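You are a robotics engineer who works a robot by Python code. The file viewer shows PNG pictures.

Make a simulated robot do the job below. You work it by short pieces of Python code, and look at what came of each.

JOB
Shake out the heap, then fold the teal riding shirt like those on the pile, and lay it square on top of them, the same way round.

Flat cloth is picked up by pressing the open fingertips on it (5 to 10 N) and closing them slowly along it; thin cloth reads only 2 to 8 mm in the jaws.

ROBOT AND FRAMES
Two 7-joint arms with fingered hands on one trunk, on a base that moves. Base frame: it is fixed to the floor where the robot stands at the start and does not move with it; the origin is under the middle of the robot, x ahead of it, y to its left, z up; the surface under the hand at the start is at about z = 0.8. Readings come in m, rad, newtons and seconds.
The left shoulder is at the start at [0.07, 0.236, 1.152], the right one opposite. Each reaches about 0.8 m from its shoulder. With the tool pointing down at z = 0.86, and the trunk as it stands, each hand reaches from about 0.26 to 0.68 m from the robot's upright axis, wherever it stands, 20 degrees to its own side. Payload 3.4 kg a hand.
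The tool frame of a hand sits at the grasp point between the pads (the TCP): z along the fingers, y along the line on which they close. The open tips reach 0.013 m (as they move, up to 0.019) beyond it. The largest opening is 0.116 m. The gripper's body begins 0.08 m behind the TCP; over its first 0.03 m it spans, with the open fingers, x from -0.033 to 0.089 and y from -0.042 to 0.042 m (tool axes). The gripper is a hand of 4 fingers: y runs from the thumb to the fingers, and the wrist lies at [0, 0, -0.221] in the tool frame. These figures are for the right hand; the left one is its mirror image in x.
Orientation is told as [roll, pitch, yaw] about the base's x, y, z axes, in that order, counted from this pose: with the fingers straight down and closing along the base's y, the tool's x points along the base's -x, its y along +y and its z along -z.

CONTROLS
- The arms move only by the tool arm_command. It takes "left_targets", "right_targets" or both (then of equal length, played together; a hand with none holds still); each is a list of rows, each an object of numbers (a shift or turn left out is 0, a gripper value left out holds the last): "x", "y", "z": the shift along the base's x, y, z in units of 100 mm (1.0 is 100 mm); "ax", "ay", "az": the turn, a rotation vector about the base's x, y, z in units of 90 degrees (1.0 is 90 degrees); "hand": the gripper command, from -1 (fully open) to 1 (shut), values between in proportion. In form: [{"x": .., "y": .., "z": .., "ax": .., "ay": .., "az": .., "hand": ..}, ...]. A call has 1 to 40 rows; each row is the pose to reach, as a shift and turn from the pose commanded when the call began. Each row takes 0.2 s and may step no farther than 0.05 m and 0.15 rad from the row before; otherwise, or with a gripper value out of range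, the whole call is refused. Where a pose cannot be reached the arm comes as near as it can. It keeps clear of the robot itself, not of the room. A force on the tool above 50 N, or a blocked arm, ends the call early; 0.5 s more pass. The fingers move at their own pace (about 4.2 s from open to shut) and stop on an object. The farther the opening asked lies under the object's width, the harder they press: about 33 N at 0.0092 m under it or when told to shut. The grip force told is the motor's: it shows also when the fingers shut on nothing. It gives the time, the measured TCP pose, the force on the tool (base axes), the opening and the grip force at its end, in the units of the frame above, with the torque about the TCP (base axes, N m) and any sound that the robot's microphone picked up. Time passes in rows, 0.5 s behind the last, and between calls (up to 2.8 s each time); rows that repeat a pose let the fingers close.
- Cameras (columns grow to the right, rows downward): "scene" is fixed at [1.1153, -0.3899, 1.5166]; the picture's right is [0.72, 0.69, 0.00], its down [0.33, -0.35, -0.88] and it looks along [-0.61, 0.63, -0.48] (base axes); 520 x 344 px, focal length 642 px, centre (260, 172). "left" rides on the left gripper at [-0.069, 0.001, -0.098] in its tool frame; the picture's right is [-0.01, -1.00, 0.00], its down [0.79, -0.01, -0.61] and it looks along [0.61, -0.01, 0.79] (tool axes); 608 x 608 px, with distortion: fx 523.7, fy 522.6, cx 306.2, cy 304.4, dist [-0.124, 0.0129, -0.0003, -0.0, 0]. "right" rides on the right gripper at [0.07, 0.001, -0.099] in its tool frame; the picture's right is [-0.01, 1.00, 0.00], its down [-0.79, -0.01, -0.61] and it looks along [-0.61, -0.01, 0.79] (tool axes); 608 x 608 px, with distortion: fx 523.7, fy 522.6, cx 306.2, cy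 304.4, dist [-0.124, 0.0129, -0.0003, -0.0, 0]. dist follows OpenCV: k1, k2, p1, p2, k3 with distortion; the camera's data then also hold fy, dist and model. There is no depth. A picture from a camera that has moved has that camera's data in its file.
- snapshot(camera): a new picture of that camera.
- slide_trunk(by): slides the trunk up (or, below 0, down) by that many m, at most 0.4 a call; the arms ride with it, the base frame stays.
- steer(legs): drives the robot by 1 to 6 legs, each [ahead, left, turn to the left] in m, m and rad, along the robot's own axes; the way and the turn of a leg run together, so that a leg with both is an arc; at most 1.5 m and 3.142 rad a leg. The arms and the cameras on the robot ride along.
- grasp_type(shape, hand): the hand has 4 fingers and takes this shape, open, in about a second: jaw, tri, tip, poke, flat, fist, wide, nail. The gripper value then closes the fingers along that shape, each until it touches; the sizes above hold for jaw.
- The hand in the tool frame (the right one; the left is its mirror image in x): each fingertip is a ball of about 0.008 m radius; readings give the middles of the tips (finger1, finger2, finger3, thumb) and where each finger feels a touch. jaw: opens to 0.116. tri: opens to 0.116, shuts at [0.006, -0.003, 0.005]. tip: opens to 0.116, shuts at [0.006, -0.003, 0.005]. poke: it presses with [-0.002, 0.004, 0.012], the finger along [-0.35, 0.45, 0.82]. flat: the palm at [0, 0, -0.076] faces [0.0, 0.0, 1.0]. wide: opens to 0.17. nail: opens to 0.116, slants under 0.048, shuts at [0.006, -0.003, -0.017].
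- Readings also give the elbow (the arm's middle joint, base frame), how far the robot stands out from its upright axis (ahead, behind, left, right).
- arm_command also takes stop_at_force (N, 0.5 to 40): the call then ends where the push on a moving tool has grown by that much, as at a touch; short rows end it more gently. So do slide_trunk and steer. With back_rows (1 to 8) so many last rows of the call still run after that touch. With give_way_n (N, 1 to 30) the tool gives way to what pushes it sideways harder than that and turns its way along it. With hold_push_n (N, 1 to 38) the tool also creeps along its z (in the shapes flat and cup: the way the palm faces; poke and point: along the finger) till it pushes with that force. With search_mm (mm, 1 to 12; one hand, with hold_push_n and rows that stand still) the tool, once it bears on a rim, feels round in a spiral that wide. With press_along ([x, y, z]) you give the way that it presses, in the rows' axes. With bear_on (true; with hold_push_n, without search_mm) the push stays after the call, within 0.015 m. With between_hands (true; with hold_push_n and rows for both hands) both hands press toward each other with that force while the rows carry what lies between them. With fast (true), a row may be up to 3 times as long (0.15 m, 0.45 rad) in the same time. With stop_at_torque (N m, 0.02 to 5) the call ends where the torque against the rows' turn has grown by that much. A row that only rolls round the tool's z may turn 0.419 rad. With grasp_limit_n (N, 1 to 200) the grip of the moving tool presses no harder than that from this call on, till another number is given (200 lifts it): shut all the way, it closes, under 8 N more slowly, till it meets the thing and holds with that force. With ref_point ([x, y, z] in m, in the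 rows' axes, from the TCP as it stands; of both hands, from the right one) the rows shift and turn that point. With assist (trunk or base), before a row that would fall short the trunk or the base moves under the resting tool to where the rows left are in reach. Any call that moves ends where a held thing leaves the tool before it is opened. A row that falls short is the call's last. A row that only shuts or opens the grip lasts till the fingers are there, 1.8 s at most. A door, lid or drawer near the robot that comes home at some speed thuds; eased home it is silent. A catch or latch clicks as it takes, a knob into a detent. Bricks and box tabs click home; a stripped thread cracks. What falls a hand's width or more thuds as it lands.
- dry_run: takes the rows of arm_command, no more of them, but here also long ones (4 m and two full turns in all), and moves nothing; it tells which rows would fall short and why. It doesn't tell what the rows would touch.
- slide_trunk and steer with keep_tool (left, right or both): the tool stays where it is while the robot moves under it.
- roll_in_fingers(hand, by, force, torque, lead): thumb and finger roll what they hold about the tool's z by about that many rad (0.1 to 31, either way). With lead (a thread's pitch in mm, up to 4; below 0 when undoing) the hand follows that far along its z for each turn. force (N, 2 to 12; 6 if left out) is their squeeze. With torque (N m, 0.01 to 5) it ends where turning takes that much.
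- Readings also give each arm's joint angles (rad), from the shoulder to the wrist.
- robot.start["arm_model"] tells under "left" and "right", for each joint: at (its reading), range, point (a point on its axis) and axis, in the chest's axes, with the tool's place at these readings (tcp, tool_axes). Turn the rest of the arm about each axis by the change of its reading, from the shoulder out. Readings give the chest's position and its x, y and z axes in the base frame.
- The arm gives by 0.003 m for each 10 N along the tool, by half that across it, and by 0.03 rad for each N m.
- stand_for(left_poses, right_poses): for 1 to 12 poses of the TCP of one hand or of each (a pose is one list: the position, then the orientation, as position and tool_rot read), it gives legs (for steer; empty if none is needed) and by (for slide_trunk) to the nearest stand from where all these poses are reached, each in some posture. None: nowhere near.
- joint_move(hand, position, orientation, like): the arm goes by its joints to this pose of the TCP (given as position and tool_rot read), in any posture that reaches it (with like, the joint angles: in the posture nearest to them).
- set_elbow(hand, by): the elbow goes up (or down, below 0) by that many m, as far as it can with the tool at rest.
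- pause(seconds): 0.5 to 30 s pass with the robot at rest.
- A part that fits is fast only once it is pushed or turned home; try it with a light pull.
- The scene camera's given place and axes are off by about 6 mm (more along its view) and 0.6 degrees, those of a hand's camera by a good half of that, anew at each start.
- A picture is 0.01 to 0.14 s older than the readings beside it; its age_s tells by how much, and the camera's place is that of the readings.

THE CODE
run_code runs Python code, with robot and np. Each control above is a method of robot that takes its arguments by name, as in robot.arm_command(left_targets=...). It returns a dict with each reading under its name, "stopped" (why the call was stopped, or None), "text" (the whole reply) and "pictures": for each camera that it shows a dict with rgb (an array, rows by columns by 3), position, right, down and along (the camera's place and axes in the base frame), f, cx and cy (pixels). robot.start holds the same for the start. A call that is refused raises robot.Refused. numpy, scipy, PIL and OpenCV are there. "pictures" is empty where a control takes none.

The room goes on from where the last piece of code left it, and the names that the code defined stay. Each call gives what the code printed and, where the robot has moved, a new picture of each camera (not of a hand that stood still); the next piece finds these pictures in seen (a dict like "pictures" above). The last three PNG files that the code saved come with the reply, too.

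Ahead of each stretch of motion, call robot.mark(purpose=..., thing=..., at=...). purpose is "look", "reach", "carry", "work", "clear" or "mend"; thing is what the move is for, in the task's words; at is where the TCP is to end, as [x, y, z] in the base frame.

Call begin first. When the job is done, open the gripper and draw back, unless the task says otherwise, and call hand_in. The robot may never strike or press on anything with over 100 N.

Request:
begin()

```text
The code runs in /workdir/runs/start0.
time_s: 0.0
left_position: [0.3512, 0.3886, 1.118]
left_tool_rot: [0.0, -0.002, 0.0]
left_force: [0.0, 0.0, 0.0]
left_moment: [0.0, 0.0, 0.0]
left_grip_width: 0.1158
left_grip_force: 0.1
left_shape: jaw
left_fingertips: [[-0.0192, 0.066, 0.0058], [0.0184, 0.0662, 0.0047], [0.0197, -0.0666, 0.0046], [-0.0191, -0.0659, 0.0049]]
left_joint angles: [0.276, 2.063, 0.072, 1.967, -0.988, 1.698, -1.187]
left_elbow: [0.062, 0.476, 1.285]
right_position: [0.406, 0.0662, 1.0889]
right_tool_rot: [-0.002, 0.004, 0.0]
right_force: [0.0, 0.0, 0.0]
right_moment: [0.0, 0.0, 0.0]
right_grip_width: 0.1158
right_grip_force: 0.0
right_shape: jaw
right_fingertips: [[0.0182, 0.066, 0.0044], [-0.019, 0.066, 0.0046], [-0.0188, -0.0658, 0.0048], [0.0193, -0.066, 0.0051]]
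right_joint angles: [1.972, 0.063, -1.52, 1.41, 1.96, -1.703, -0.187]
right_elbow: [0.322, -0.225, 1.2599]
trunk travel left (down, up): [-0.658, 0.282]
robot x, y, heading: [-0.0024, -0.0004, -0.001]
stands out: [0.45, 0.26, 0.55, 0.29]
chest position: [0.0025, 0.0019, 1.1516]
chest axes: [[1.0, 0.0, -0.0022], [0.0, 1.0, -0.0016], [0.0022, 0.0016, 1.0]]
at 0 s; pictures: scene, right, left
```

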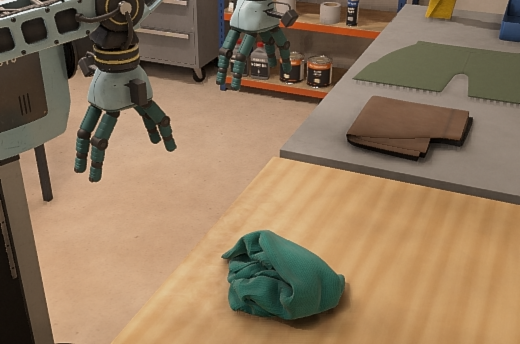

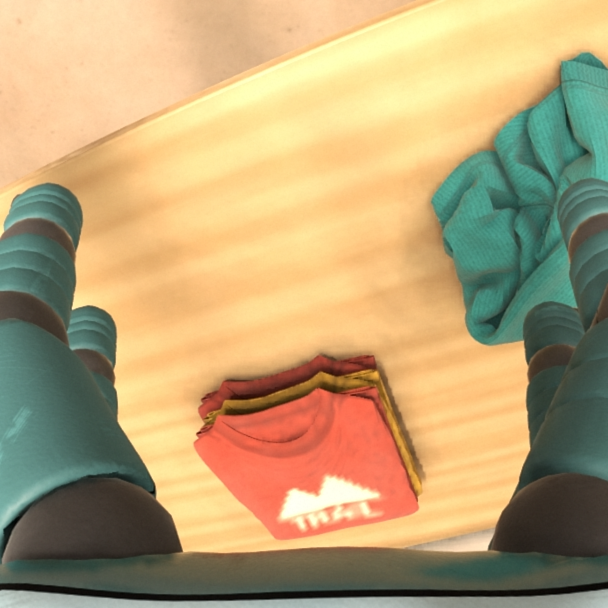

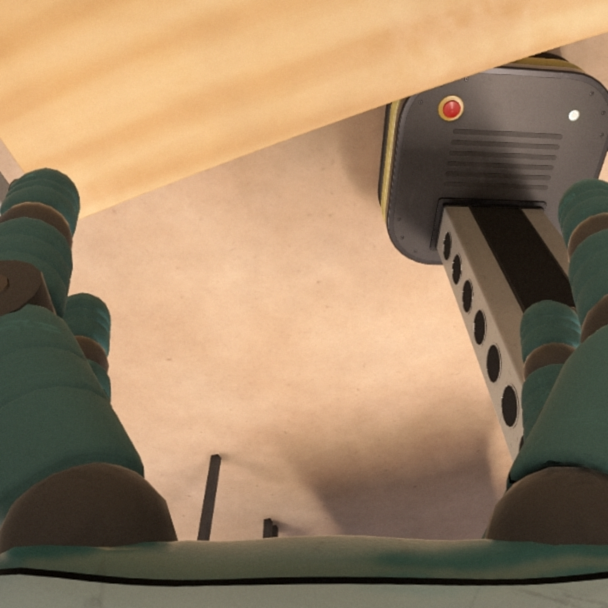

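```python
import numpy as np, cv2
from PIL import Image
S=robot.start
print(S.keys())
for k,p in S['pictures'].items():
    print(k,{a:(np.round(b,4).tolist() if a!='rgb' and not isinstance(b,str) else (b.shape if a=='rgb' else b)) for a,b in p.items()})
print(S['arm_model'])
Image.fromarray(S['pictures']['scene']['rgb']).resize((1560,1032),Image.LANCZOS).save('scene.png')
Image.fromarray(S['pictures']['right']['rgb'][::-1,::-1]).resize((1216,1216),Image.LANCZOS).save('right.png')
```

```text
dict_keys(['stopped', 'text', 'time_s', 'left_position', 'left_tool_rot', 'left_force', 'left_moment', 'left_grip_width', 'left_grip_force', 'left_shape', 'left_fingertips', 'left_joint angles', 'left_elbow', 'right_position', 'right_tool_rot', 'right_force', 'right_moment', 'right_grip_width', 'right_grip_force', 'right_shape', 'right_fingertips', 'right_joint angles', 'right_elbow', 'trunk travel left (down, up)', 'robot x, y, heading', 'stands out', 'chest position', 'chest axes', 'pictures', 'arm_model'])
scene {'position': [1.1153, -0.3899, 1.5166], 'right': [0.7223, 0.6916, 0.0], 'down': [0.3345, -0.3493, -0.8753], 'along': [-0.6053, 0.6322, -0.4836], 'f': 641.9, 'cx': 260.0, 'cy': 172.0, 'age_s': 0.092, 'rgb': (344, 520, 3)}
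right {'position': [0.3362, 0.0676, 1.1873], 'right': [0.0097, 1.0, -0.0033], 'down': [0.7974, -0.0059, 0.6034], 'along': [0.6034, -0.0085, -0.7974], 'f': 523.7, 'cx': 306.2, 'cy': 304.4, 'fy': 522.6, 'dist': [-0.124, 0.0129, -0.0003, -0.0, 0.0], 'model': 'radial', 'age_s': 0.111, 'rgb': (608, 608, 3)}
left {'position': [0.4212, 0.3897, 1.2156], 'right': [0.0091, -1.0, 0.0018], 'down': [-0.7955, -0.0061, 0.606], 'along': [-0.6059, -0.007, -0.7955], 'f': 523.7, 'cx': 306.2, 'cy': 304.4, 'fy': 522.6, 'dist': [-0.124, 0.0129, -0.0003, -0.0, 0.0], 'model': 'radial', 'age_s': 0.095, 'rgb': (608, 608, 3)}
{'left': {'at': [0.27559, 2.06246, 0.07121, 1.96681, -0.98838, 1.69908, -1.18735], 'range': [[-1.15192, 2.96706], [-0.40143, 2.56563], [-2.56563, 2.56563], [0.03491, 2.51327], [-2.86234, 2.86234], [-2.00713, 2.00713], [-3.00197, 3.00197]], 'point': [[0.0675, 0.1673, 0.0005], [0.0675, 0.2342, 0.0006], [0.0569, 0.3065, 0.038], [0.0591, 0.4741, 0.1348], [0.1554, 0.461, 0.1634], [0.345, 0.3844, 0.1907], [0.3454, 0.3845, 0.1357]], 'axis': [[0.0, -1.0, -0.0016], [0.9617, -0.0004, 0.2742], [0.1295, -0.8808, -0.4555], [0.3096, 0.4723, -0.8253], [-0.919, 0.3713, -0.1323], [0.374, 0.9274, 0.0046], [-0.0058, -0.0026, 1.0]], 'slides': [False, False, False, False, False, False, False], 'tcp': [0.3463, 0.3849, -0.0308], 'tool_axes': [[-1.0, -0.0001, -0.0058], [-0.0001, 1.0, 0.0026], [0.0058, 0.0026, -1.0]]}, 'right': {'at': [1.97275, 0.06301, -1.52036, 1.41058, 1.95931, -1.70414, -0.18605], 'range': [[-1.15192, 2.96706], [-0.40143, 2.56563], [-2.56563, 2.56563], [0.03491, 2.51327], [-2.86234, 2.86234], [-2.00713, 2.00713], [-3.00197, 3.00197]], 'point': [[0.0675, -0.1711, 0.0], [0.0675, -0.238, -0.0002], [0.1428, -0.2432, 0.032], [0.3196, -0.2268, 0.1092], [0.3632, -0.1386, 0.1331], [0.4012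, 0.0624, 0.1608], [0.4012, 0.0625, 0.1058]], 'axis': [[0.0, -1.0, -0.0016], [0.3932, 0.0015, -0.9194], [0.9176, -0.0636, 0.3923], [-0.3956, -0.0518, 0.9169], [0.1839, 0.9737, 0.1344], [0.9826, -0.1856, 0.0004], [0.0006, 0.0013, -1.0]], 'slides': [False, False, False, False, False, False, False], 'tcp': [0.4013, 0.0627, -0.0606], 'tool_axes': [[-1.0, 0.0007, -0.0006], [0.0007, 1.0, 0.0013], [0.0006, 0.0013, -1.0]]}}
at 0 s; pictures: scene.png, right.png
```

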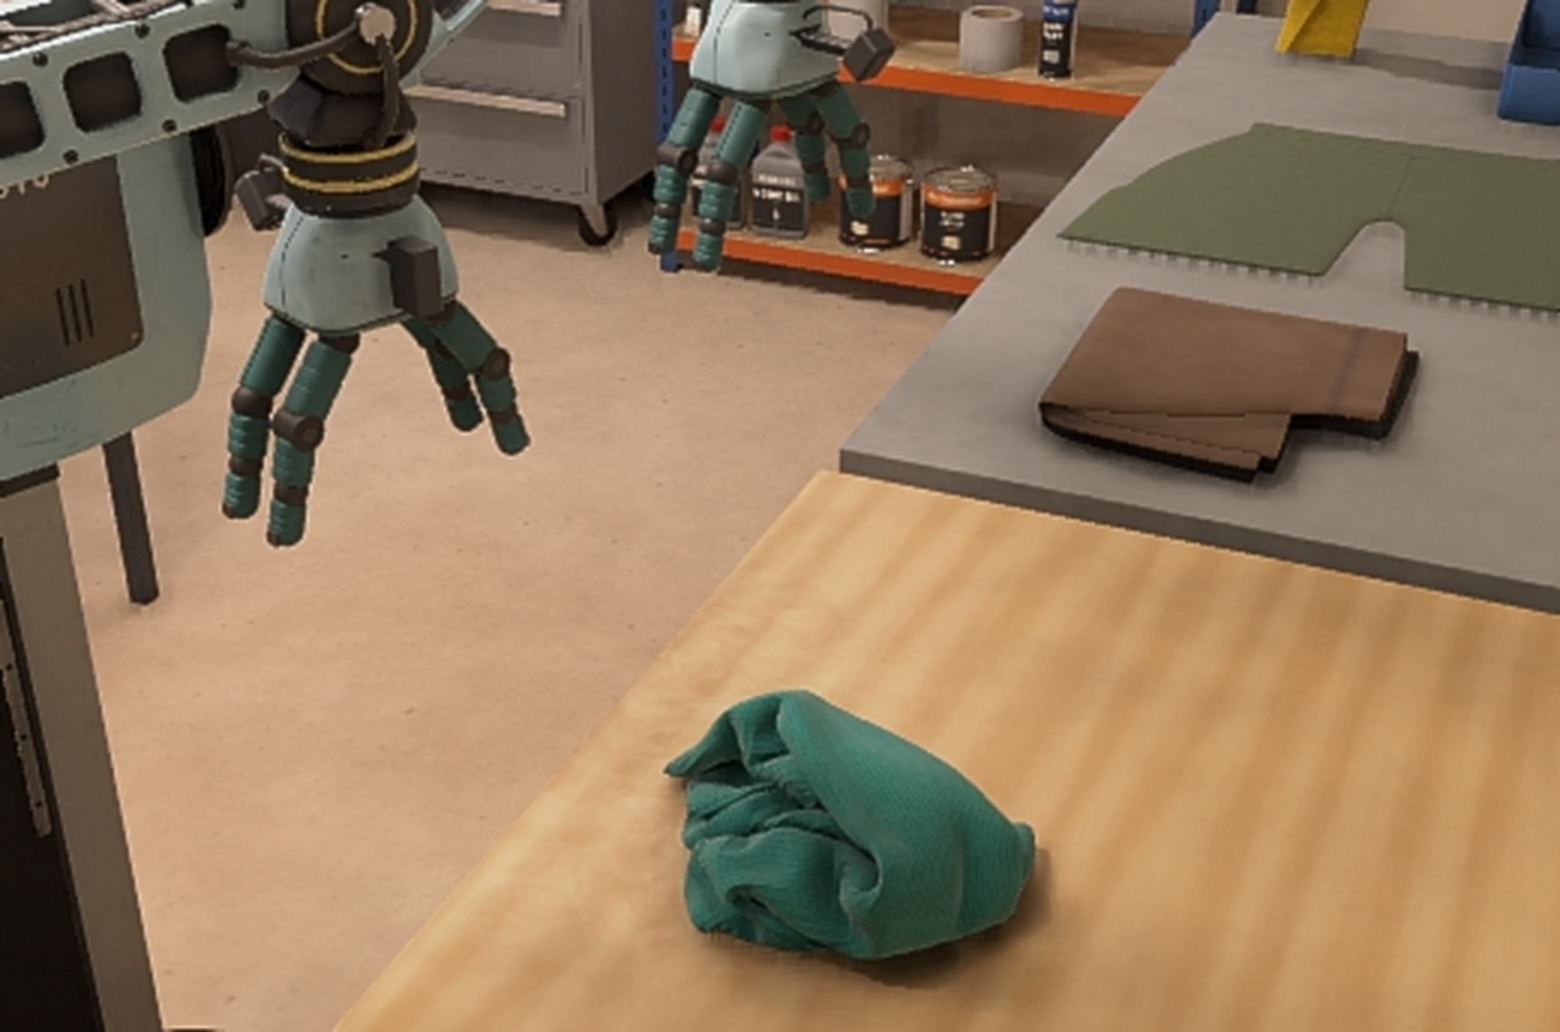

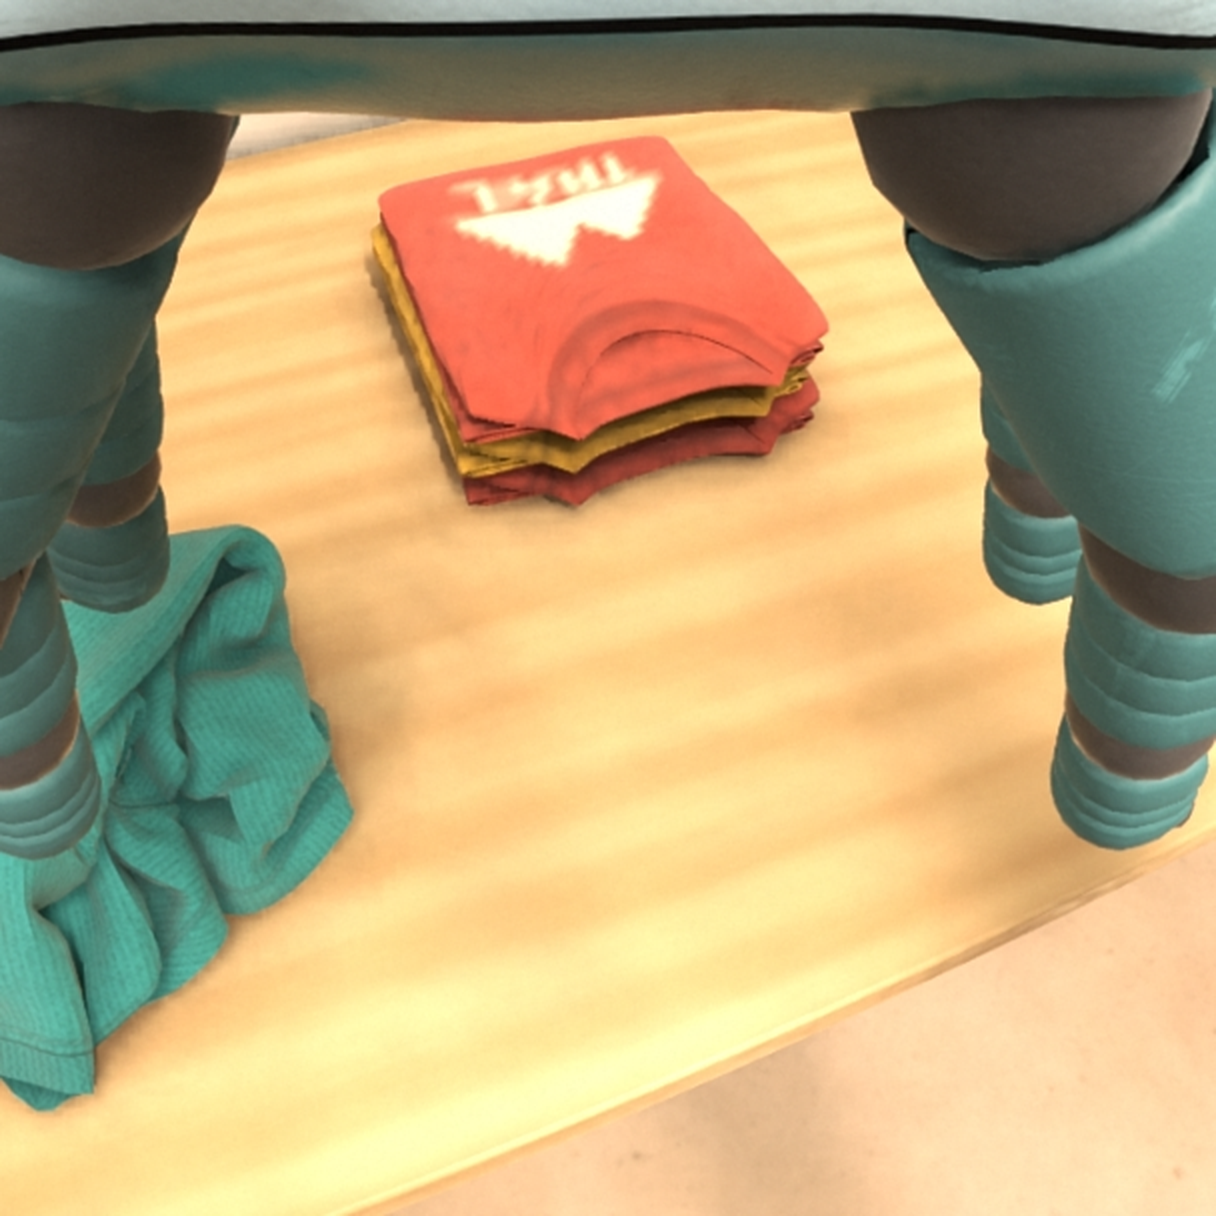

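```python
def cam(p):
    R=np.array([p['right'],p['down'],p['along']],float)
    K=np.array([[p['f'],0,p['cx']],[0,p.get('fy',p['f']),p['cy']],[0,0,1.]])
    d=np.array(p.get('dist',[0,0,0,0,0]),float)
    return np.array(p['position'],float),R,K,d
def ray(p,u,v):
    c,R,K,d=cam(p)
    n=cv2.undistortPointsIter(np.array([[[u,v]]],float),K,d,None,None,(3,50,1e-9))[0,0]
    r=R.T@np.array([n[0],n[1],1.]); return c,r/np.linalg.norm(r)
def px2w(p,u,v,z=0.8):
    c,r=ray(p,u,v); return c+r*(z-c[2])/r[2]
def w2px(p,P):
    c,R,K,d=cam(p)
    P=np.asarray(P,float); q=(P-c)@R.T
    x=q[...,0]/q[...,2]; y=q[...,1]/q[...,2]; r2=x*x+y*y
    k=1+d[0]*r2+d[1]*r2*r2
    xd=x*k+2*d[2]*x*y+d[3]*(r2+2*x*x); yd=y*k+d[2]*(r2+2*y*y)+2*d[3]*x*y
    u=K[0,0]*xd+K[0,2]; v=K[1,1]*yd+K[1,2]
    bad=(q[...,2]<=0.01)|(r2>2.0)
    return np.stack([np.where(bad,-999,u),np.where(bad,-999,v)],-1)
def tri(obs):
    A=np.zeros((3,3));b=np.zeros(3)
    for p,u,v in obs:
        c,r=ray(p,u,v);M=np.eye(3)-np.outer(r,r);A+=M;b+=M@c
    X=np.linalg.solve(A,b)
    return X,[float(np.linalg.norm(np.cross(X-ray(p,u,v)[0],ray(p,u,v)[1]))) for p,u,v in obs]
def ortho(p,z=0.8,xr=(0.1,1.3),yr=(-0.7,0.8),s=800,grid=0.1):
    H=int((xr[1]-xr[0])*s);W=int((yr[1]-yr[0])*s)
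    X=xr[1]-np.arange(H)/s;Y=yr[1]-np.arange(W)/s
    P=np.stack([*np.meshgrid(X,Y,indexing='ij'),np.full((H,W),z)],-1)
    uv=w2px(p,P).astype(np.float32)
    im=cv2.remap(np.ascontiguousarray(p['rgb']),uv[...,0],uv[...,1],cv2.INTER_CUBIC)
    if grid:
        ov=im.copy()
        for x in np.arange(np.ceil(xr[0]/grid)*grid,xr[1]+1e-6,grid):
            r=int(round((xr[1]-x)*s));cv2.line(ov,(0,r),(W,r),(0,0,255),1);cv2.putText(im,'%.2f'%x,(2,r-2),0,0.45,(255,255,255),1);cv2.putText(ov,'%.2f'%x,(2,r-2),0,0.45,(255,255,255),1)
        for y in np.arange(np.ceil(yr[0]/grid)*grid,yr[1]+1e-6,grid):
            c=int(round((yr[1]-y)*s));cv2.line(ov,(c,0),(c,H),(0,0,255),1);cv2.putText(im,'%.2f'%y,(c+2,12),0,0.45,(255,255,255),1);cv2.putText(ov,'%.2f'%y,(c+2,12),0,0.45,(255,255,255),1)
        im=cv2.addWeighted(im,0.65,ov,0.35,0)
    return im
def save(im,n): Image.fromarray(np.ascontiguousarray(im)).save(n)
P0=S['pictures']
save(ortho(P0['scene']),'o_scene.png');save(ortho(P0['right']),'o_right.png');save(ortho(P0['left'],xr=(-0.3,0.9)),'o_left.png')
```

```text
at 0 s; pictures: o_scene.png, o_right.png, o_left.png
```

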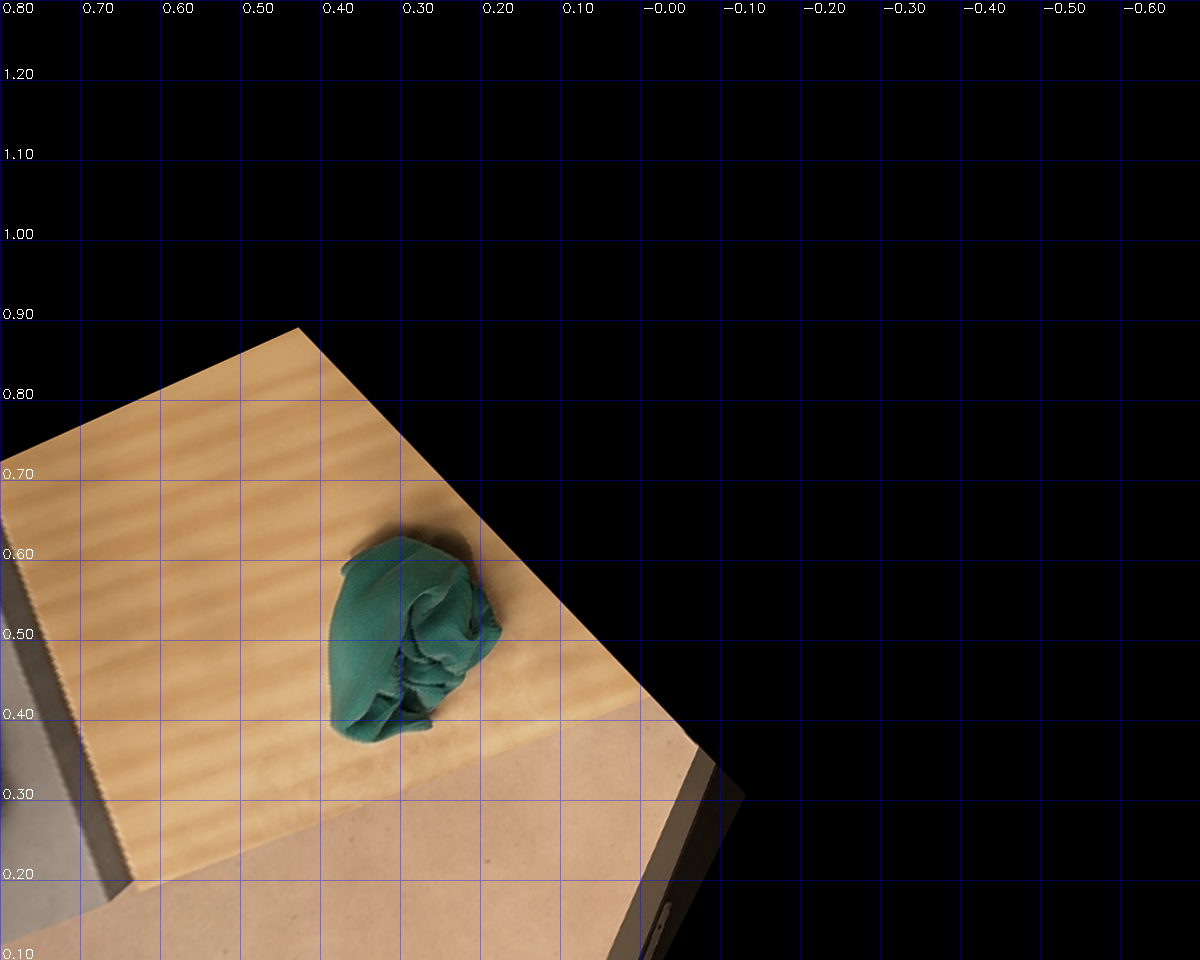

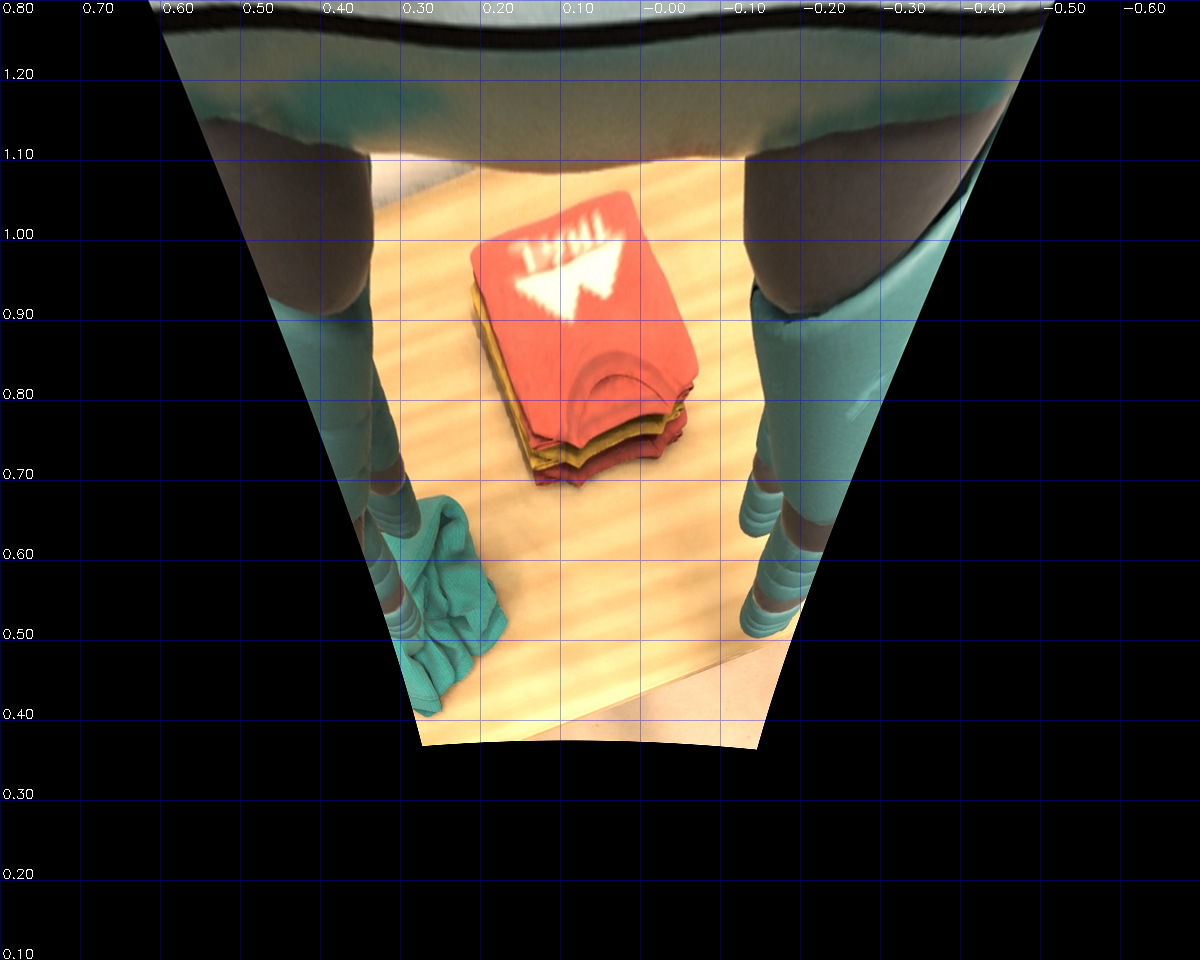

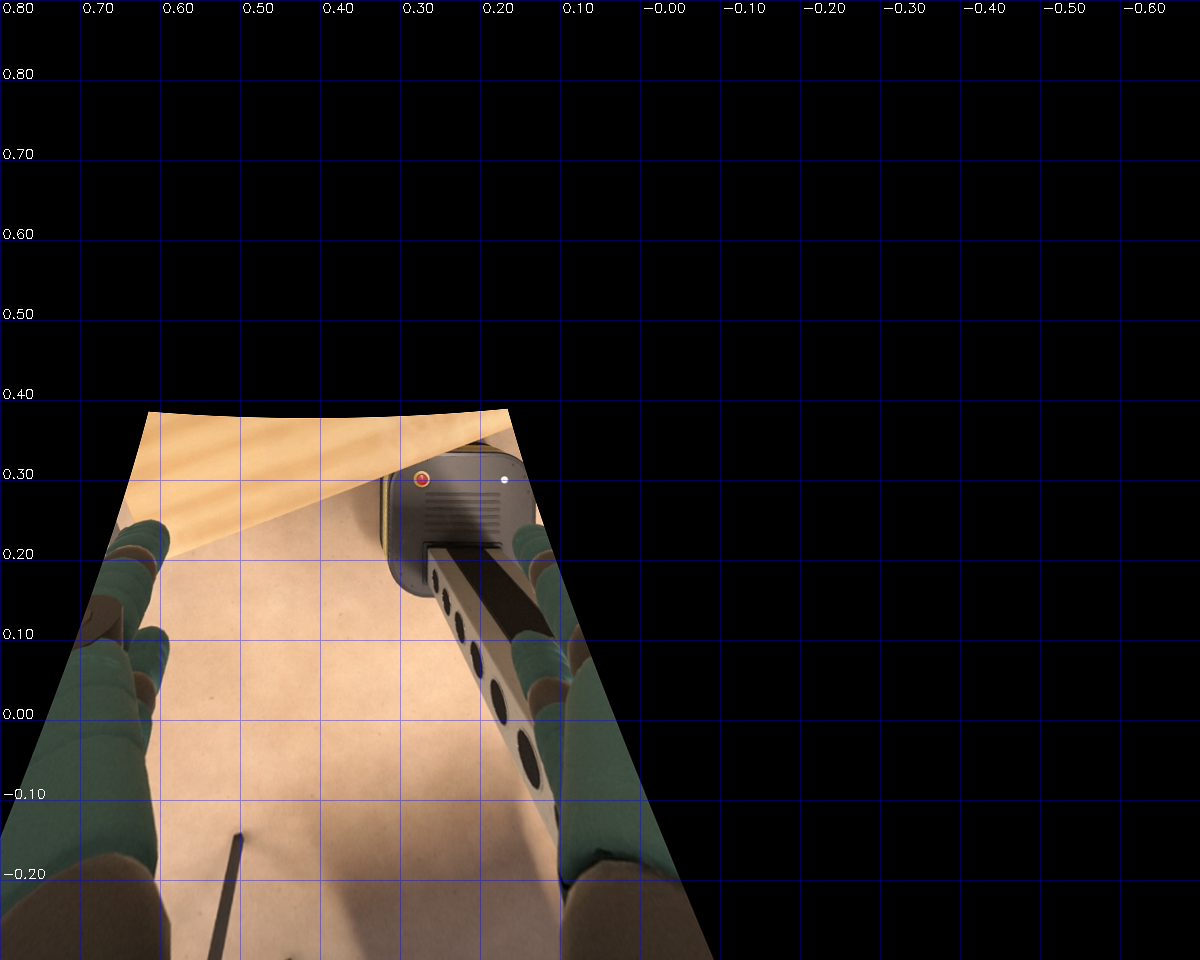

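```python
def snap(c,n=1):
    ps=[robot.snapshot(camera=c)['pictures'][c] for _ in range(n)]
    p=dict(ps[-1]);p['rgb']=np.mean([q['rgb'] for q in ps],0).round().astype(np.uint8);return p
def crop(p,u0,v0,u1,v1,k=4,flip=False,gamma=1.0):
    im=p['rgb'][v0:v1,u0:u1]
    if gamma!=1: im=(255*(im/255.)**gamma).astype(np.uint8)
    im=cv2.resize(im,None,fx=k,fy=k,interpolation=cv2.INTER_CUBIC)
    st=20 if k>=3 else 50
    for u in range((u0//st+1)*st,u1,st):
        x=int((u-u0+.5)*k);cv2.line(im,(x,0),(x,8),(255,255,0),1);cv2.putText(im,str(u),(x-12,20),0,0.4,(255,255,0),1)
    for v in range((v0//st+1)*st,v1,st):
        y=int((v-v0+.5)*k);cv2.line(im,(0,y),(8,y),(255,255,0),1);cv2.putText(im,str(v),(10,y+4),0,0.4,(255,255,0),1)
    return im[::-1,::-1] if flip else im
pr=P0['right'];ps=P0['scene']
save(crop(pr,170,330,450,560,5),'a.png');save(crop(pr,410,30,608,370,4),'b.png');save(crop(ps,200,210,370,340,8,gamma=0.7),'c.png')
for u,v in [(0,192),(200,92),(410,2)]: print(px2w(pr,u,v))
for u,v in [(274,157),(200,246),(112,343),(519,205)]: print(px2w(ps,u,v))
for u,v in [(84,215),(380,104),(607,34)]: print(px2w(P0['left'],u,v))
```

```text
[ 0.50941471 -0.19136909  0.8       ]
[ 0.43544027 -0.0115461   0.8       ]
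[0.37626108 0.13522916 0.8       ]
[0.19103313 0.62423604 0.8       ]
[0.33771174 0.25654779 0.8       ]
[ 0.43274078 -0.0103052   0.8       ]
[0.71312641 0.82110458 0.8       ]
[0.2047748  0.58765017 0.8       ]
[0.3032481  0.32991028 0.8       ]
[0.36535543 0.15964183 0.8       ]
at 0 s; pictures: a.png, b.png, c.png
```

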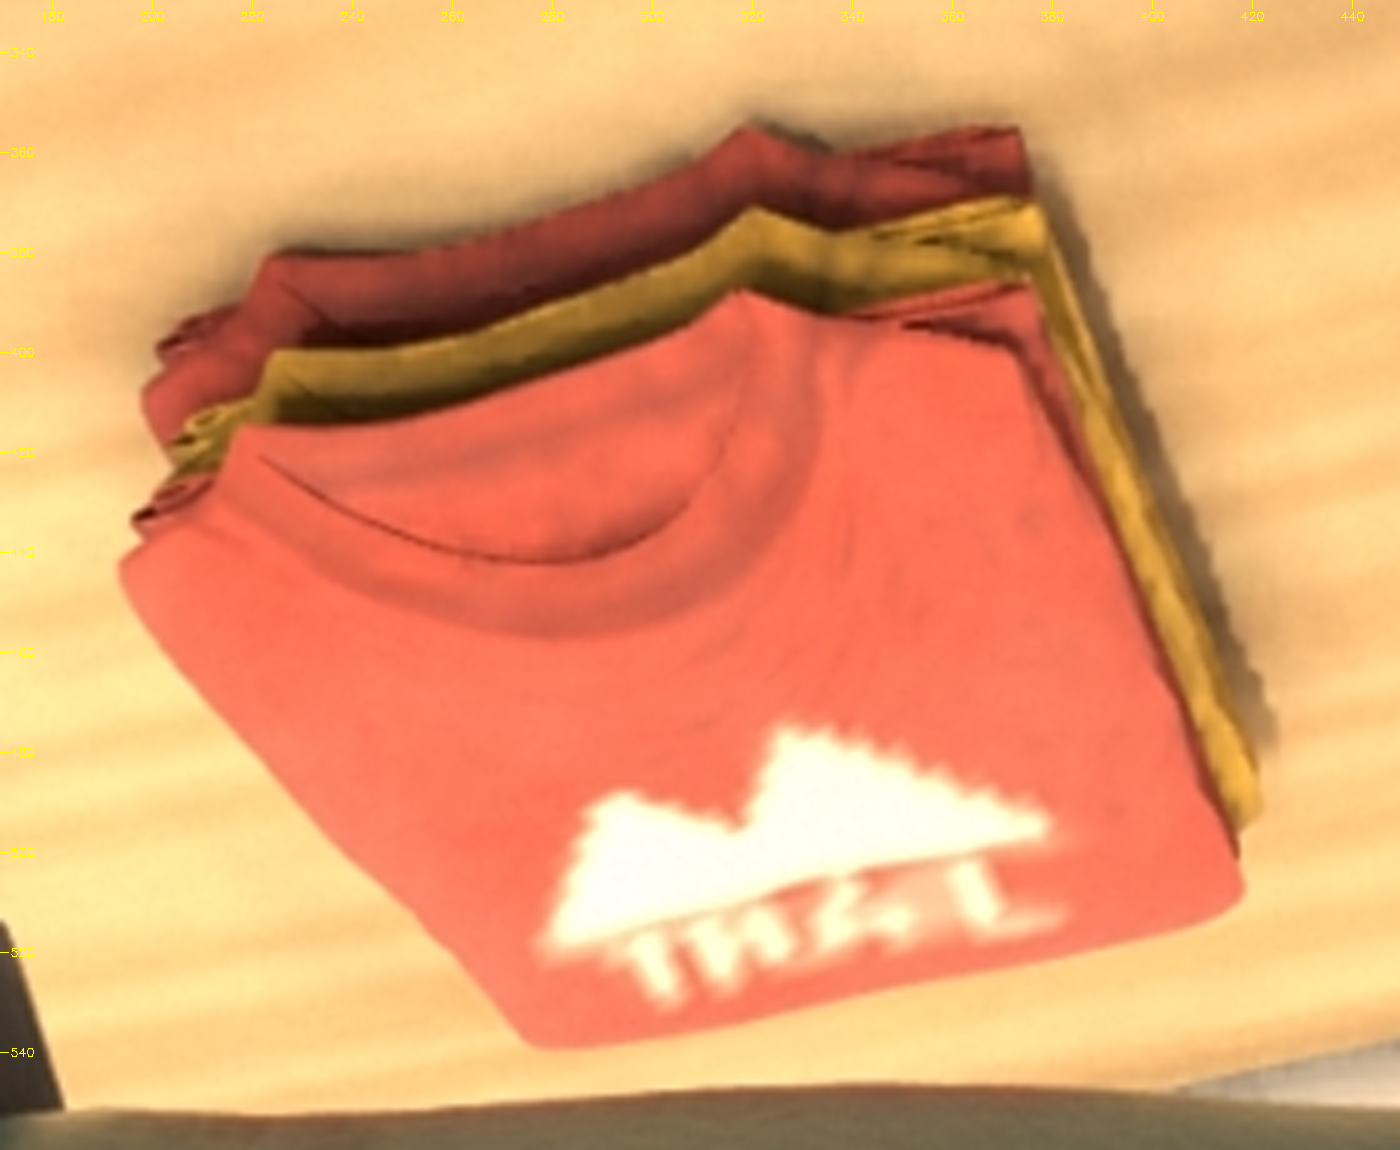

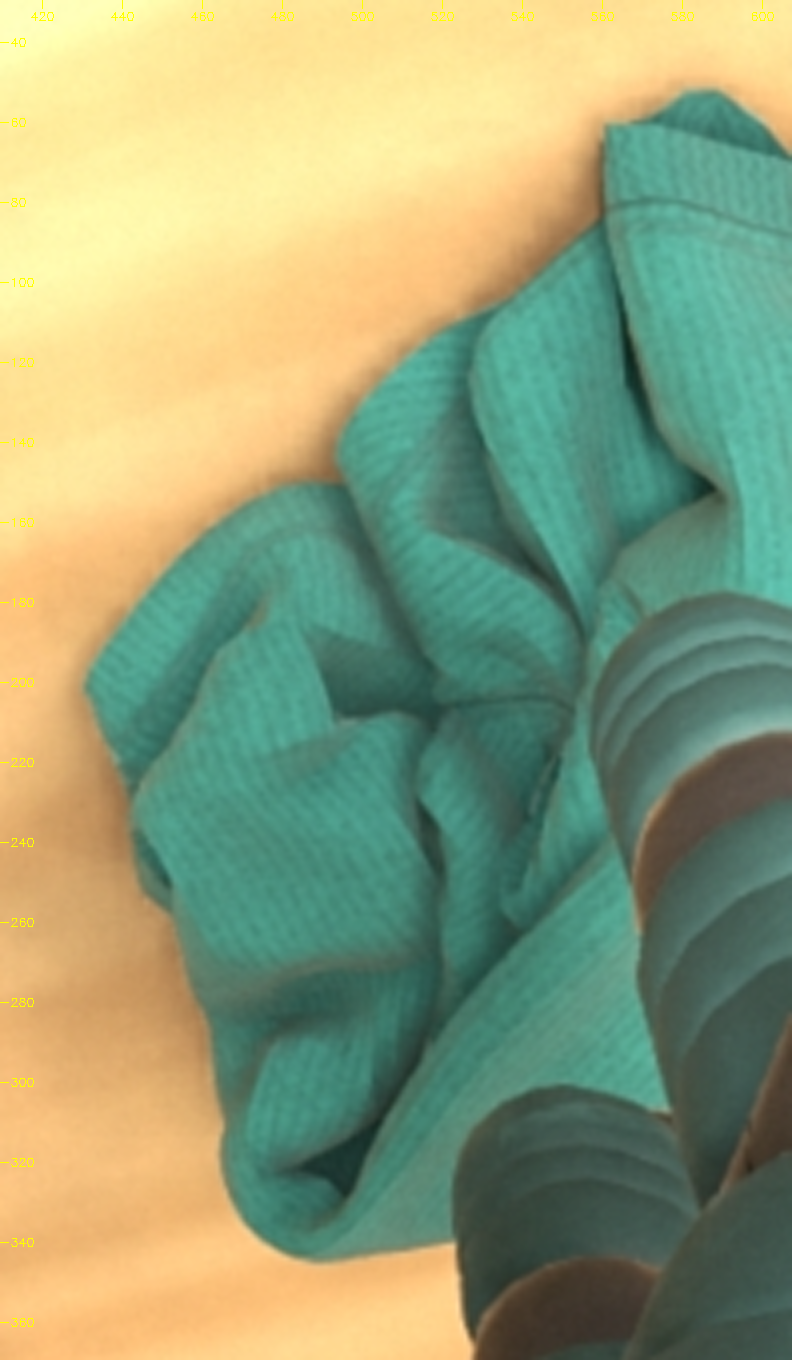

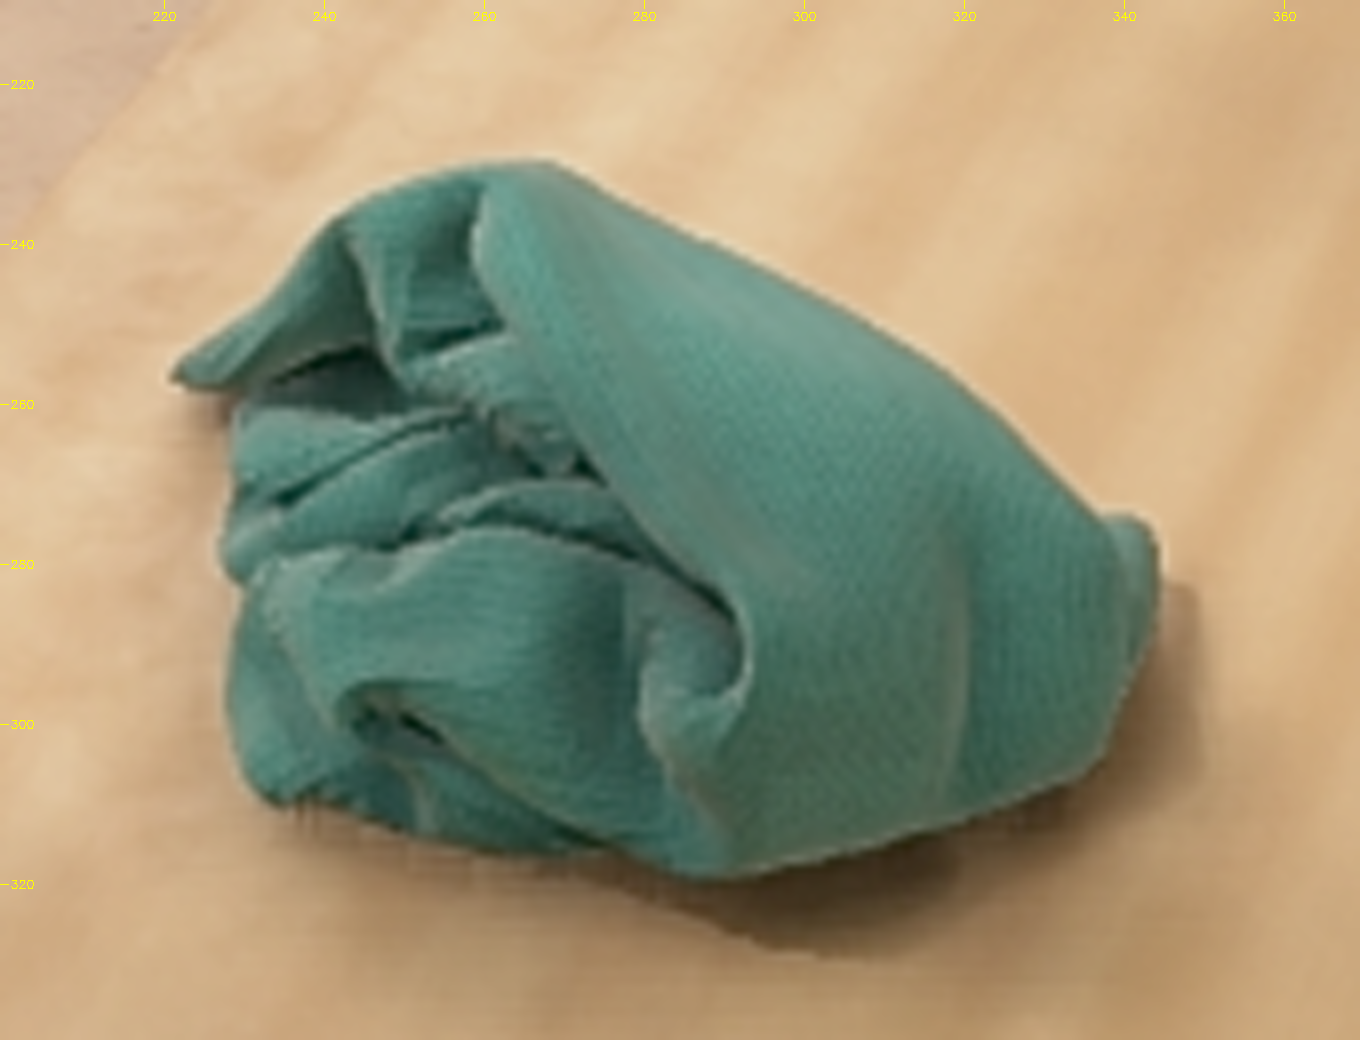

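```python
from scipy.spatial.transform import Rotation as Rot
TH=np.radians(21.0)
RT=Rot.from_euler('z',TH).as_matrix()
def T2B(p): return RT@np.array(p,float)
def B2T(p): return RT.T@np.array(p,float)
def pt(p,u,v,z=0.8): return B2T(px2w(p,u,v,z))
def tp(p):
    q=dict(p)
    for k in ['position','right','down','along']: q[k]=B2T(p[k])
    return q
def top(p,z=0.8,xr=(0.3,1.15),yr=(-0.5,0.6),s=1100,grid=0.05): return ortho(tp(p),z,xr,yr,s,grid)
for z in (0.15,0.25,0.35):
    print(z,[np.round(px2w(P0['left'],u,v,z),3).tolist() for u,v in [(392,110),(388,220),(430,264),(545,55),(607,90),(440,205),(545,205)]])
save(top(pr,z=0.85,xr=(0.55,1.05),yr=(-0.5,0.0),s=1800),'a.png')
print(tri([(pr,561,61),(ps,221,256)]),tri([(pr,431,201),(ps,233,309)]))
print([m for m in dir(robot) if not m.startswith('_')])
```

```text
0.15 [[0.107, 0.211, 0.15], [-0.145, 0.195, 0.15], [-0.264, 0.08, 0.15], [0.229, -0.082, 0.15], [0.169, -0.233, 0.15], [-0.105, 0.08, 0.15], [-0.098, -0.166, 0.15]]
0.25 [[0.137, 0.228, 0.25], [-0.092, 0.213, 0.25], [-0.2, 0.109, 0.25], [0.247, -0.038, 0.25], [0.193, -0.174, 0.25], [-0.056, 0.109, 0.25], [-0.05, -0.114, 0.25]]
0.35 [[0.166, 0.245, 0.35], [-0.039, 0.232, 0.35], [-0.136, 0.138, 0.35], [0.265, 0.006, 0.35], [0.216, -0.116, 0.35], [-0.006, 0.139, 0.35], [-0.001, -0.062, 0.35]]
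(array([0.40897516, 0.24239082, 0.81837098]), [0.002631963829619899, 0.002631963829620057]) (array([0.52035732, 0.16532105, 0.80981013]), [0.0017386460366795242, 0.0017386460366794897])
['Refused', 'start']
at 0 s; pictures: a.png
```

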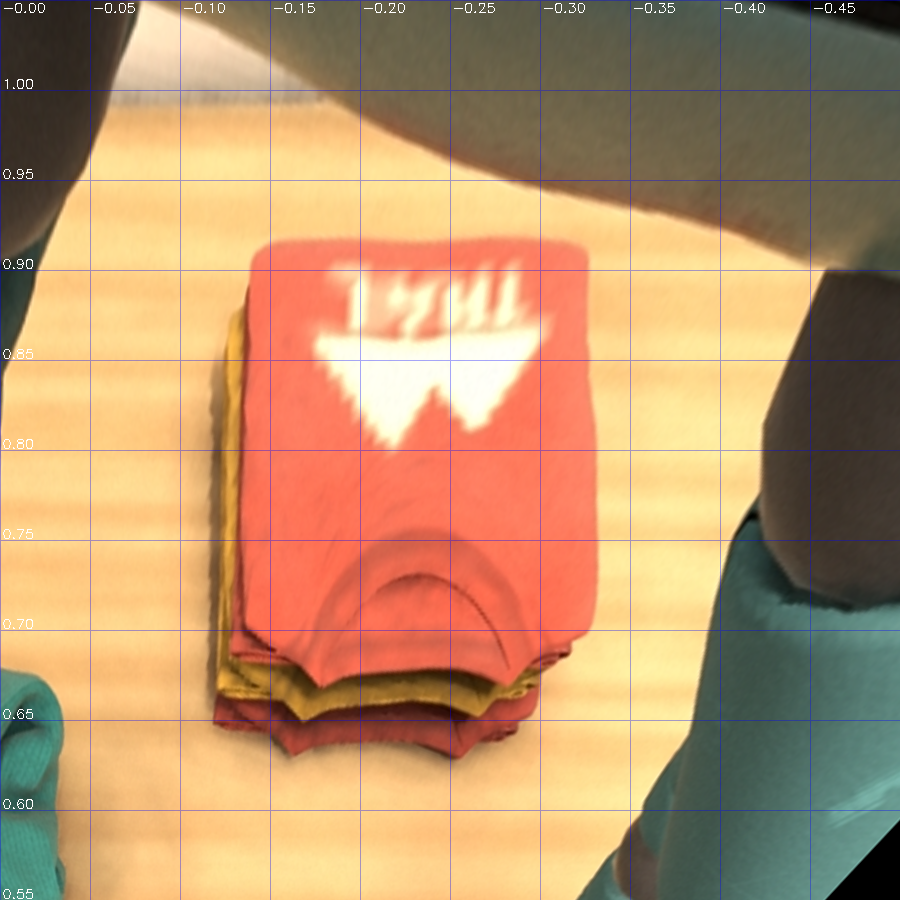

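```python
R0=np.diag([-1.,1,-1])
ST=dict(S)
def upd(r):
    global ST
    ST.update({k:v for k,v in r.items() if k not in('pictures',)})
    return r
def pose(h):  # table frame
    R=Rot.from_euler('xyz',ST[h+'_tool_rot']).as_matrix()@R0
    return B2T(ST[h+'_position']),RT.T@R
def base_pose():
    x,y,a=ST['robot x, y, heading'];p=B2T([x,y,0]);return p[0],p[1],a-TH
def leg_to(u,v,a=0):
    u0,v0,a0=base_pose();da=a-a0
    d=Rot.from_euler('z',-a0).apply([u-u0,v-v0,0])[:2]
    if abs(da)>1e-4:
        M=np.array([[np.sin(da),-(1-np.cos(da))],[1-np.cos(da),np.sin(da)]])/da
        d=np.linalg.solve(M,d)
    return [float(d[0]),float(d[1]),float(da)]
def status(r=None):
    if r is not None and r.get('stopped'): print('STOPPED:',r['stopped'])
    print('t',ST['time_s'],'base',np.round(base_pose(),3),'chest z',ST['chest position'][2])
    for h in('left','right'):
        p,R=pose(h)
        print(h,np.round(p,4),'z',np.round(R[:,2],2),'y',np.round(R[:,1],2),'F',np.round(B2T(ST[h+'_force']),1),'w',ST[h+'_grip_width'],'gf',ST[h+'_grip_force'],'q',np.round(ST[h+'_joint angles'],2).tolist())
def mark(purpose,thing,at): robot.mark(purpose=purpose,thing=thing,at=[round(float(a),3) for a in T2B(at)])
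mark('reach','the heap (teal riding shirt)',[0.556,0.196,1.089])
r=upd(robot.steer(legs=[leg_to(0.15,0.13,0)]));print(r['text']);status(r)
```

```text
time_s: 2.0
left_position: [0.2798, 0.6647, 1.1169]
left_tool_rot: [-0.003, 0.002, 0.377]
left_force: [-0.4, -0.5, 0.1]
left_moment: [0.06, -0.06, 0.01]
left_grip_width: 0.1158
left_grip_force: 0.1
left_shape: jaw
left_fingertips: [[-0.0192, 0.066, 0.0058], [0.0184, 0.0662, 0.0047], [0.0197, -0.0666, 0.0046], [-0.0191, -0.0659, 0.0049]]
left_joint angles: [0.274, 2.063, 0.072, 1.965, -0.986, 1.7, -1.189]
left_elbow: [-0.022, 0.638, 1.285]
right_position: [0.4494, 0.3851, 1.0881]
right_tool_rot: [-0.005, 0.007, 0.377]
right_force: [-0.4, -0.2, -0.1]
right_moment: [0.02, -0.07, -0.01]
right_grip_width: 0.1158
right_grip_force: 0.1
right_shape: jaw
right_fingertips: [[0.0182, 0.066, 0.0044], [-0.019, 0.066, 0.0046], [-0.0188, -0.0658, 0.0048], [0.0193, -0.066, 0.0051]]
right_joint angles: [1.972, 0.061, -1.52, 1.408, 1.96, -1.707, -0.187]
right_elbow: [0.478, 0.083, 1.26]
trunk travel left (down, up): [-0.658, 0.282]
robot x, y, heading: [0.0955, 0.1667, 0.38]
stands out: [0.45, 0.26, 0.55, 0.29]
chest position: [0.098, 0.1768, 1.1515]
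chest axes: [[0.9297, 0.3684, -0.0031], [-0.3684, 0.9297, -0.0031], [0.0018, 0.004, 1.0]]
t 2.0 base [0.149 0.121 0.013] chest z 1.1515
left [0.4994 0.5203 1.1169] z [-0. -0. -1.] y [-0.01  1.   -0.  ] F [-0.6 -0.3  0.1] w 0.1158 gf 0.1 q [0.27, 2.06, 0.07, 1.96, -0.99, 1.7, -1.19]
right [0.5576 0.1985 1.0881] z [-0.01 -0.01 -1.  ] y [-0.01  1.   -0.  ] F [-0.4 -0.  -0.1] w 0.1158 gf 0.1 q [1.97, 0.06, -1.52, 1.41, 1.96, -1.71, -0.19]
at 2 s; pictures: scene, right, left
```

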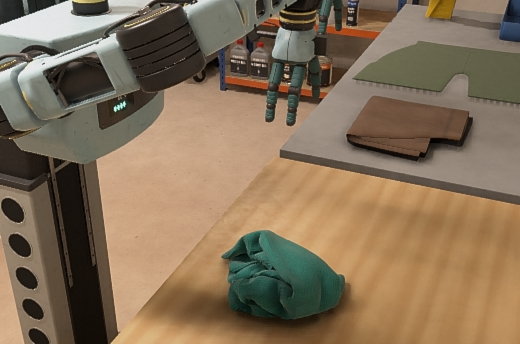

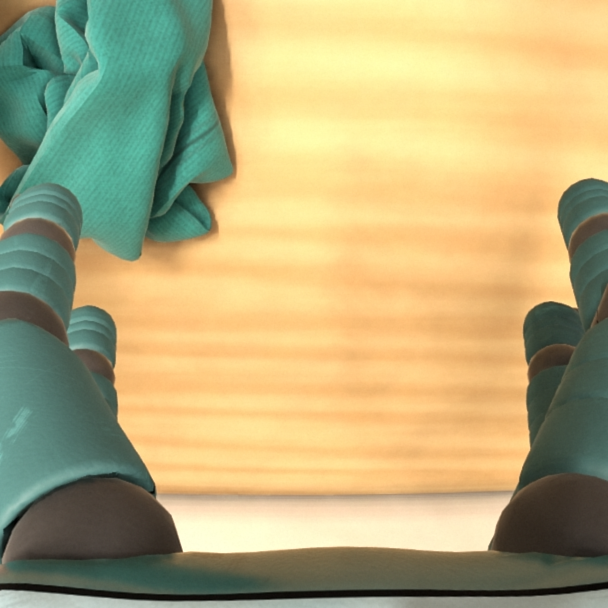

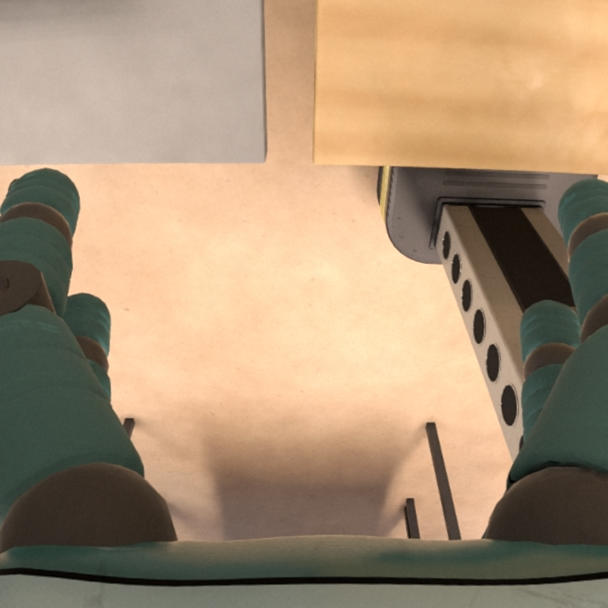

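```python
from scipy.spatial.transform import Slerp
def ori(yaw=0,fwd=0,side=0):
    # table frame; fwd: fingers tilt away from the robot (+u); side: fingers tilt to the left (+v); degrees
    return Rot.from_rotvec(np.radians([side,-fwd,0])).as_matrix()@Rot.from_euler('z',yaw,degrees=True).as_matrix()@R0
def wcmd(w): return float(np.clip(1-2*w/0.116,-1,1))
def row(h,p,R,w=None,ref=None):
    p0,Rc=ref if ref is not None else pose(h)
    d=T2B(np.array(p)-p0)*10; rv=T2B(Rot.from_matrix(R@Rc.T).as_rotvec())/(np.pi/2)
    o=dict(x=d[0],y=d[1],z=d[2],ax=rv[0],ay=rv[1],az=rv[2]);o={k:float(v) for k,v in o.items()}
    if w is not None:o['hand']=wcmd(w)
    return o
def dense(h,wps,smooth=True,N=60):
    p0,Rc=pose(h);P=[p0];Rs=[Rc]
    for w in wps:
        P.append(np.array(w[0],float) if w[0] is not None else P[-1]);Rs.append(w[1] if len(w)>1 and w[1] is not None else Rs[-1])
    P=np.array(P);k=np.arange(len(P));s=np.linspace(0,k[-1],N*k[-1]+1)
    if smooth and len(P)>2:
        from scipy.interpolate import PchipInterpolator
        Q=PchipInterpolator(k,P)(s)
    else: Q=np.stack([np.interp(s,k,P[:,i]) for i in range(3)],1)
    return s,Q,Slerp(k,Rot.from_matrix(np.array(Rs)))(s)
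def plan(L=None,R=None,step=0.04,astep=0.135,smooth=True,nmin=1):
    D={h:dense(h,w,smooth) for h,w in(('left',L),('right',R)) if w}
    n=max(len(d[0]) for d in D.values())
    cost=np.zeros(n-1);idx={}
    for h,(s,Q,Rr) in D.items():
        assert len(s)==n,'same number of waypoints'
        c=np.maximum(np.linalg.norm(np.diff(Q,axis=0),axis=1)/step,(Rr[1:]*Rr[:-1].inv()).magnitude()/astep)
        cost=np.maximum(cost,c)
    C=np.r_[0,np.cumsum(cost+1e-9)];m=max(nmin,int(np.ceil(C[-1])))
    tt=np.interp(np.arange(1,m+1)/m*C[-1],C,np.arange(n))
    out={}
    for h,(s,Q,Rr) in D.items():
        sl=Slerp(np.arange(n),Rr)
        out[h]=[(np.array([np.interp(t,np.arange(n),Q[:,i]) for i in range(3)]),sl(min(t,n-1)).as_matrix()) for t in tt]
    return out
def rows_of(pl,wl=None,wr=None,hold=0):
    kw={}
    for h,w in(('left',wl),('right',wr)):
        if h in pl:
            seq=pl[h]+[pl[h][-1]]*hold
            kw[h+'_targets']=[row(h,p,R,(w[min(i,len(w)-1)] if isinstance(w,(list,tuple)) else w)) for i,(p,R) in enumerate(seq)]
    return kw
def dry(L=None,R=None,**k):
    pl=plan(L,R,**k);r=robot.dry_run(**rows_of(pl));print(len(next(iter(pl.values()))),'rows:',r['text']);return r
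def go(L=None,R=None,wl=None,wr=None,step=0.04,astep=0.135,smooth=True,hold=0,nmin=1,quiet=False,**k):
    pl=plan(L,R,step,astep,smooth,nmin);r=upd(robot.arm_command(**rows_of(pl,wl,wr,hold),**k))
    if not quiet or r.get('stopped'): status(r)
    return r
Lw=[([0.58,0.33,1.08],ori(90,0,8))];Rw=[([0.50,0.06,1.06],ori(0,-12,0))]
dry(Lw,Rw)
```

```text
12 rows: every row is in reach
left fingertips at the last pose, as now bent (base frame): [[0.353, 0.507, 1.08], [0.367, 0.472, 1.074], [0.49, 0.519, 1.074], [0.477, 0.554, 1.079]]
right fingertips at the last pose, as now bent (base frame): [[0.402, 0.287, 1.06], [0.437, 0.3, 1.052], [0.484, 0.177, 1.052], [0.45, 0.163, 1.06]]
at 2 s; pictures: scene
```

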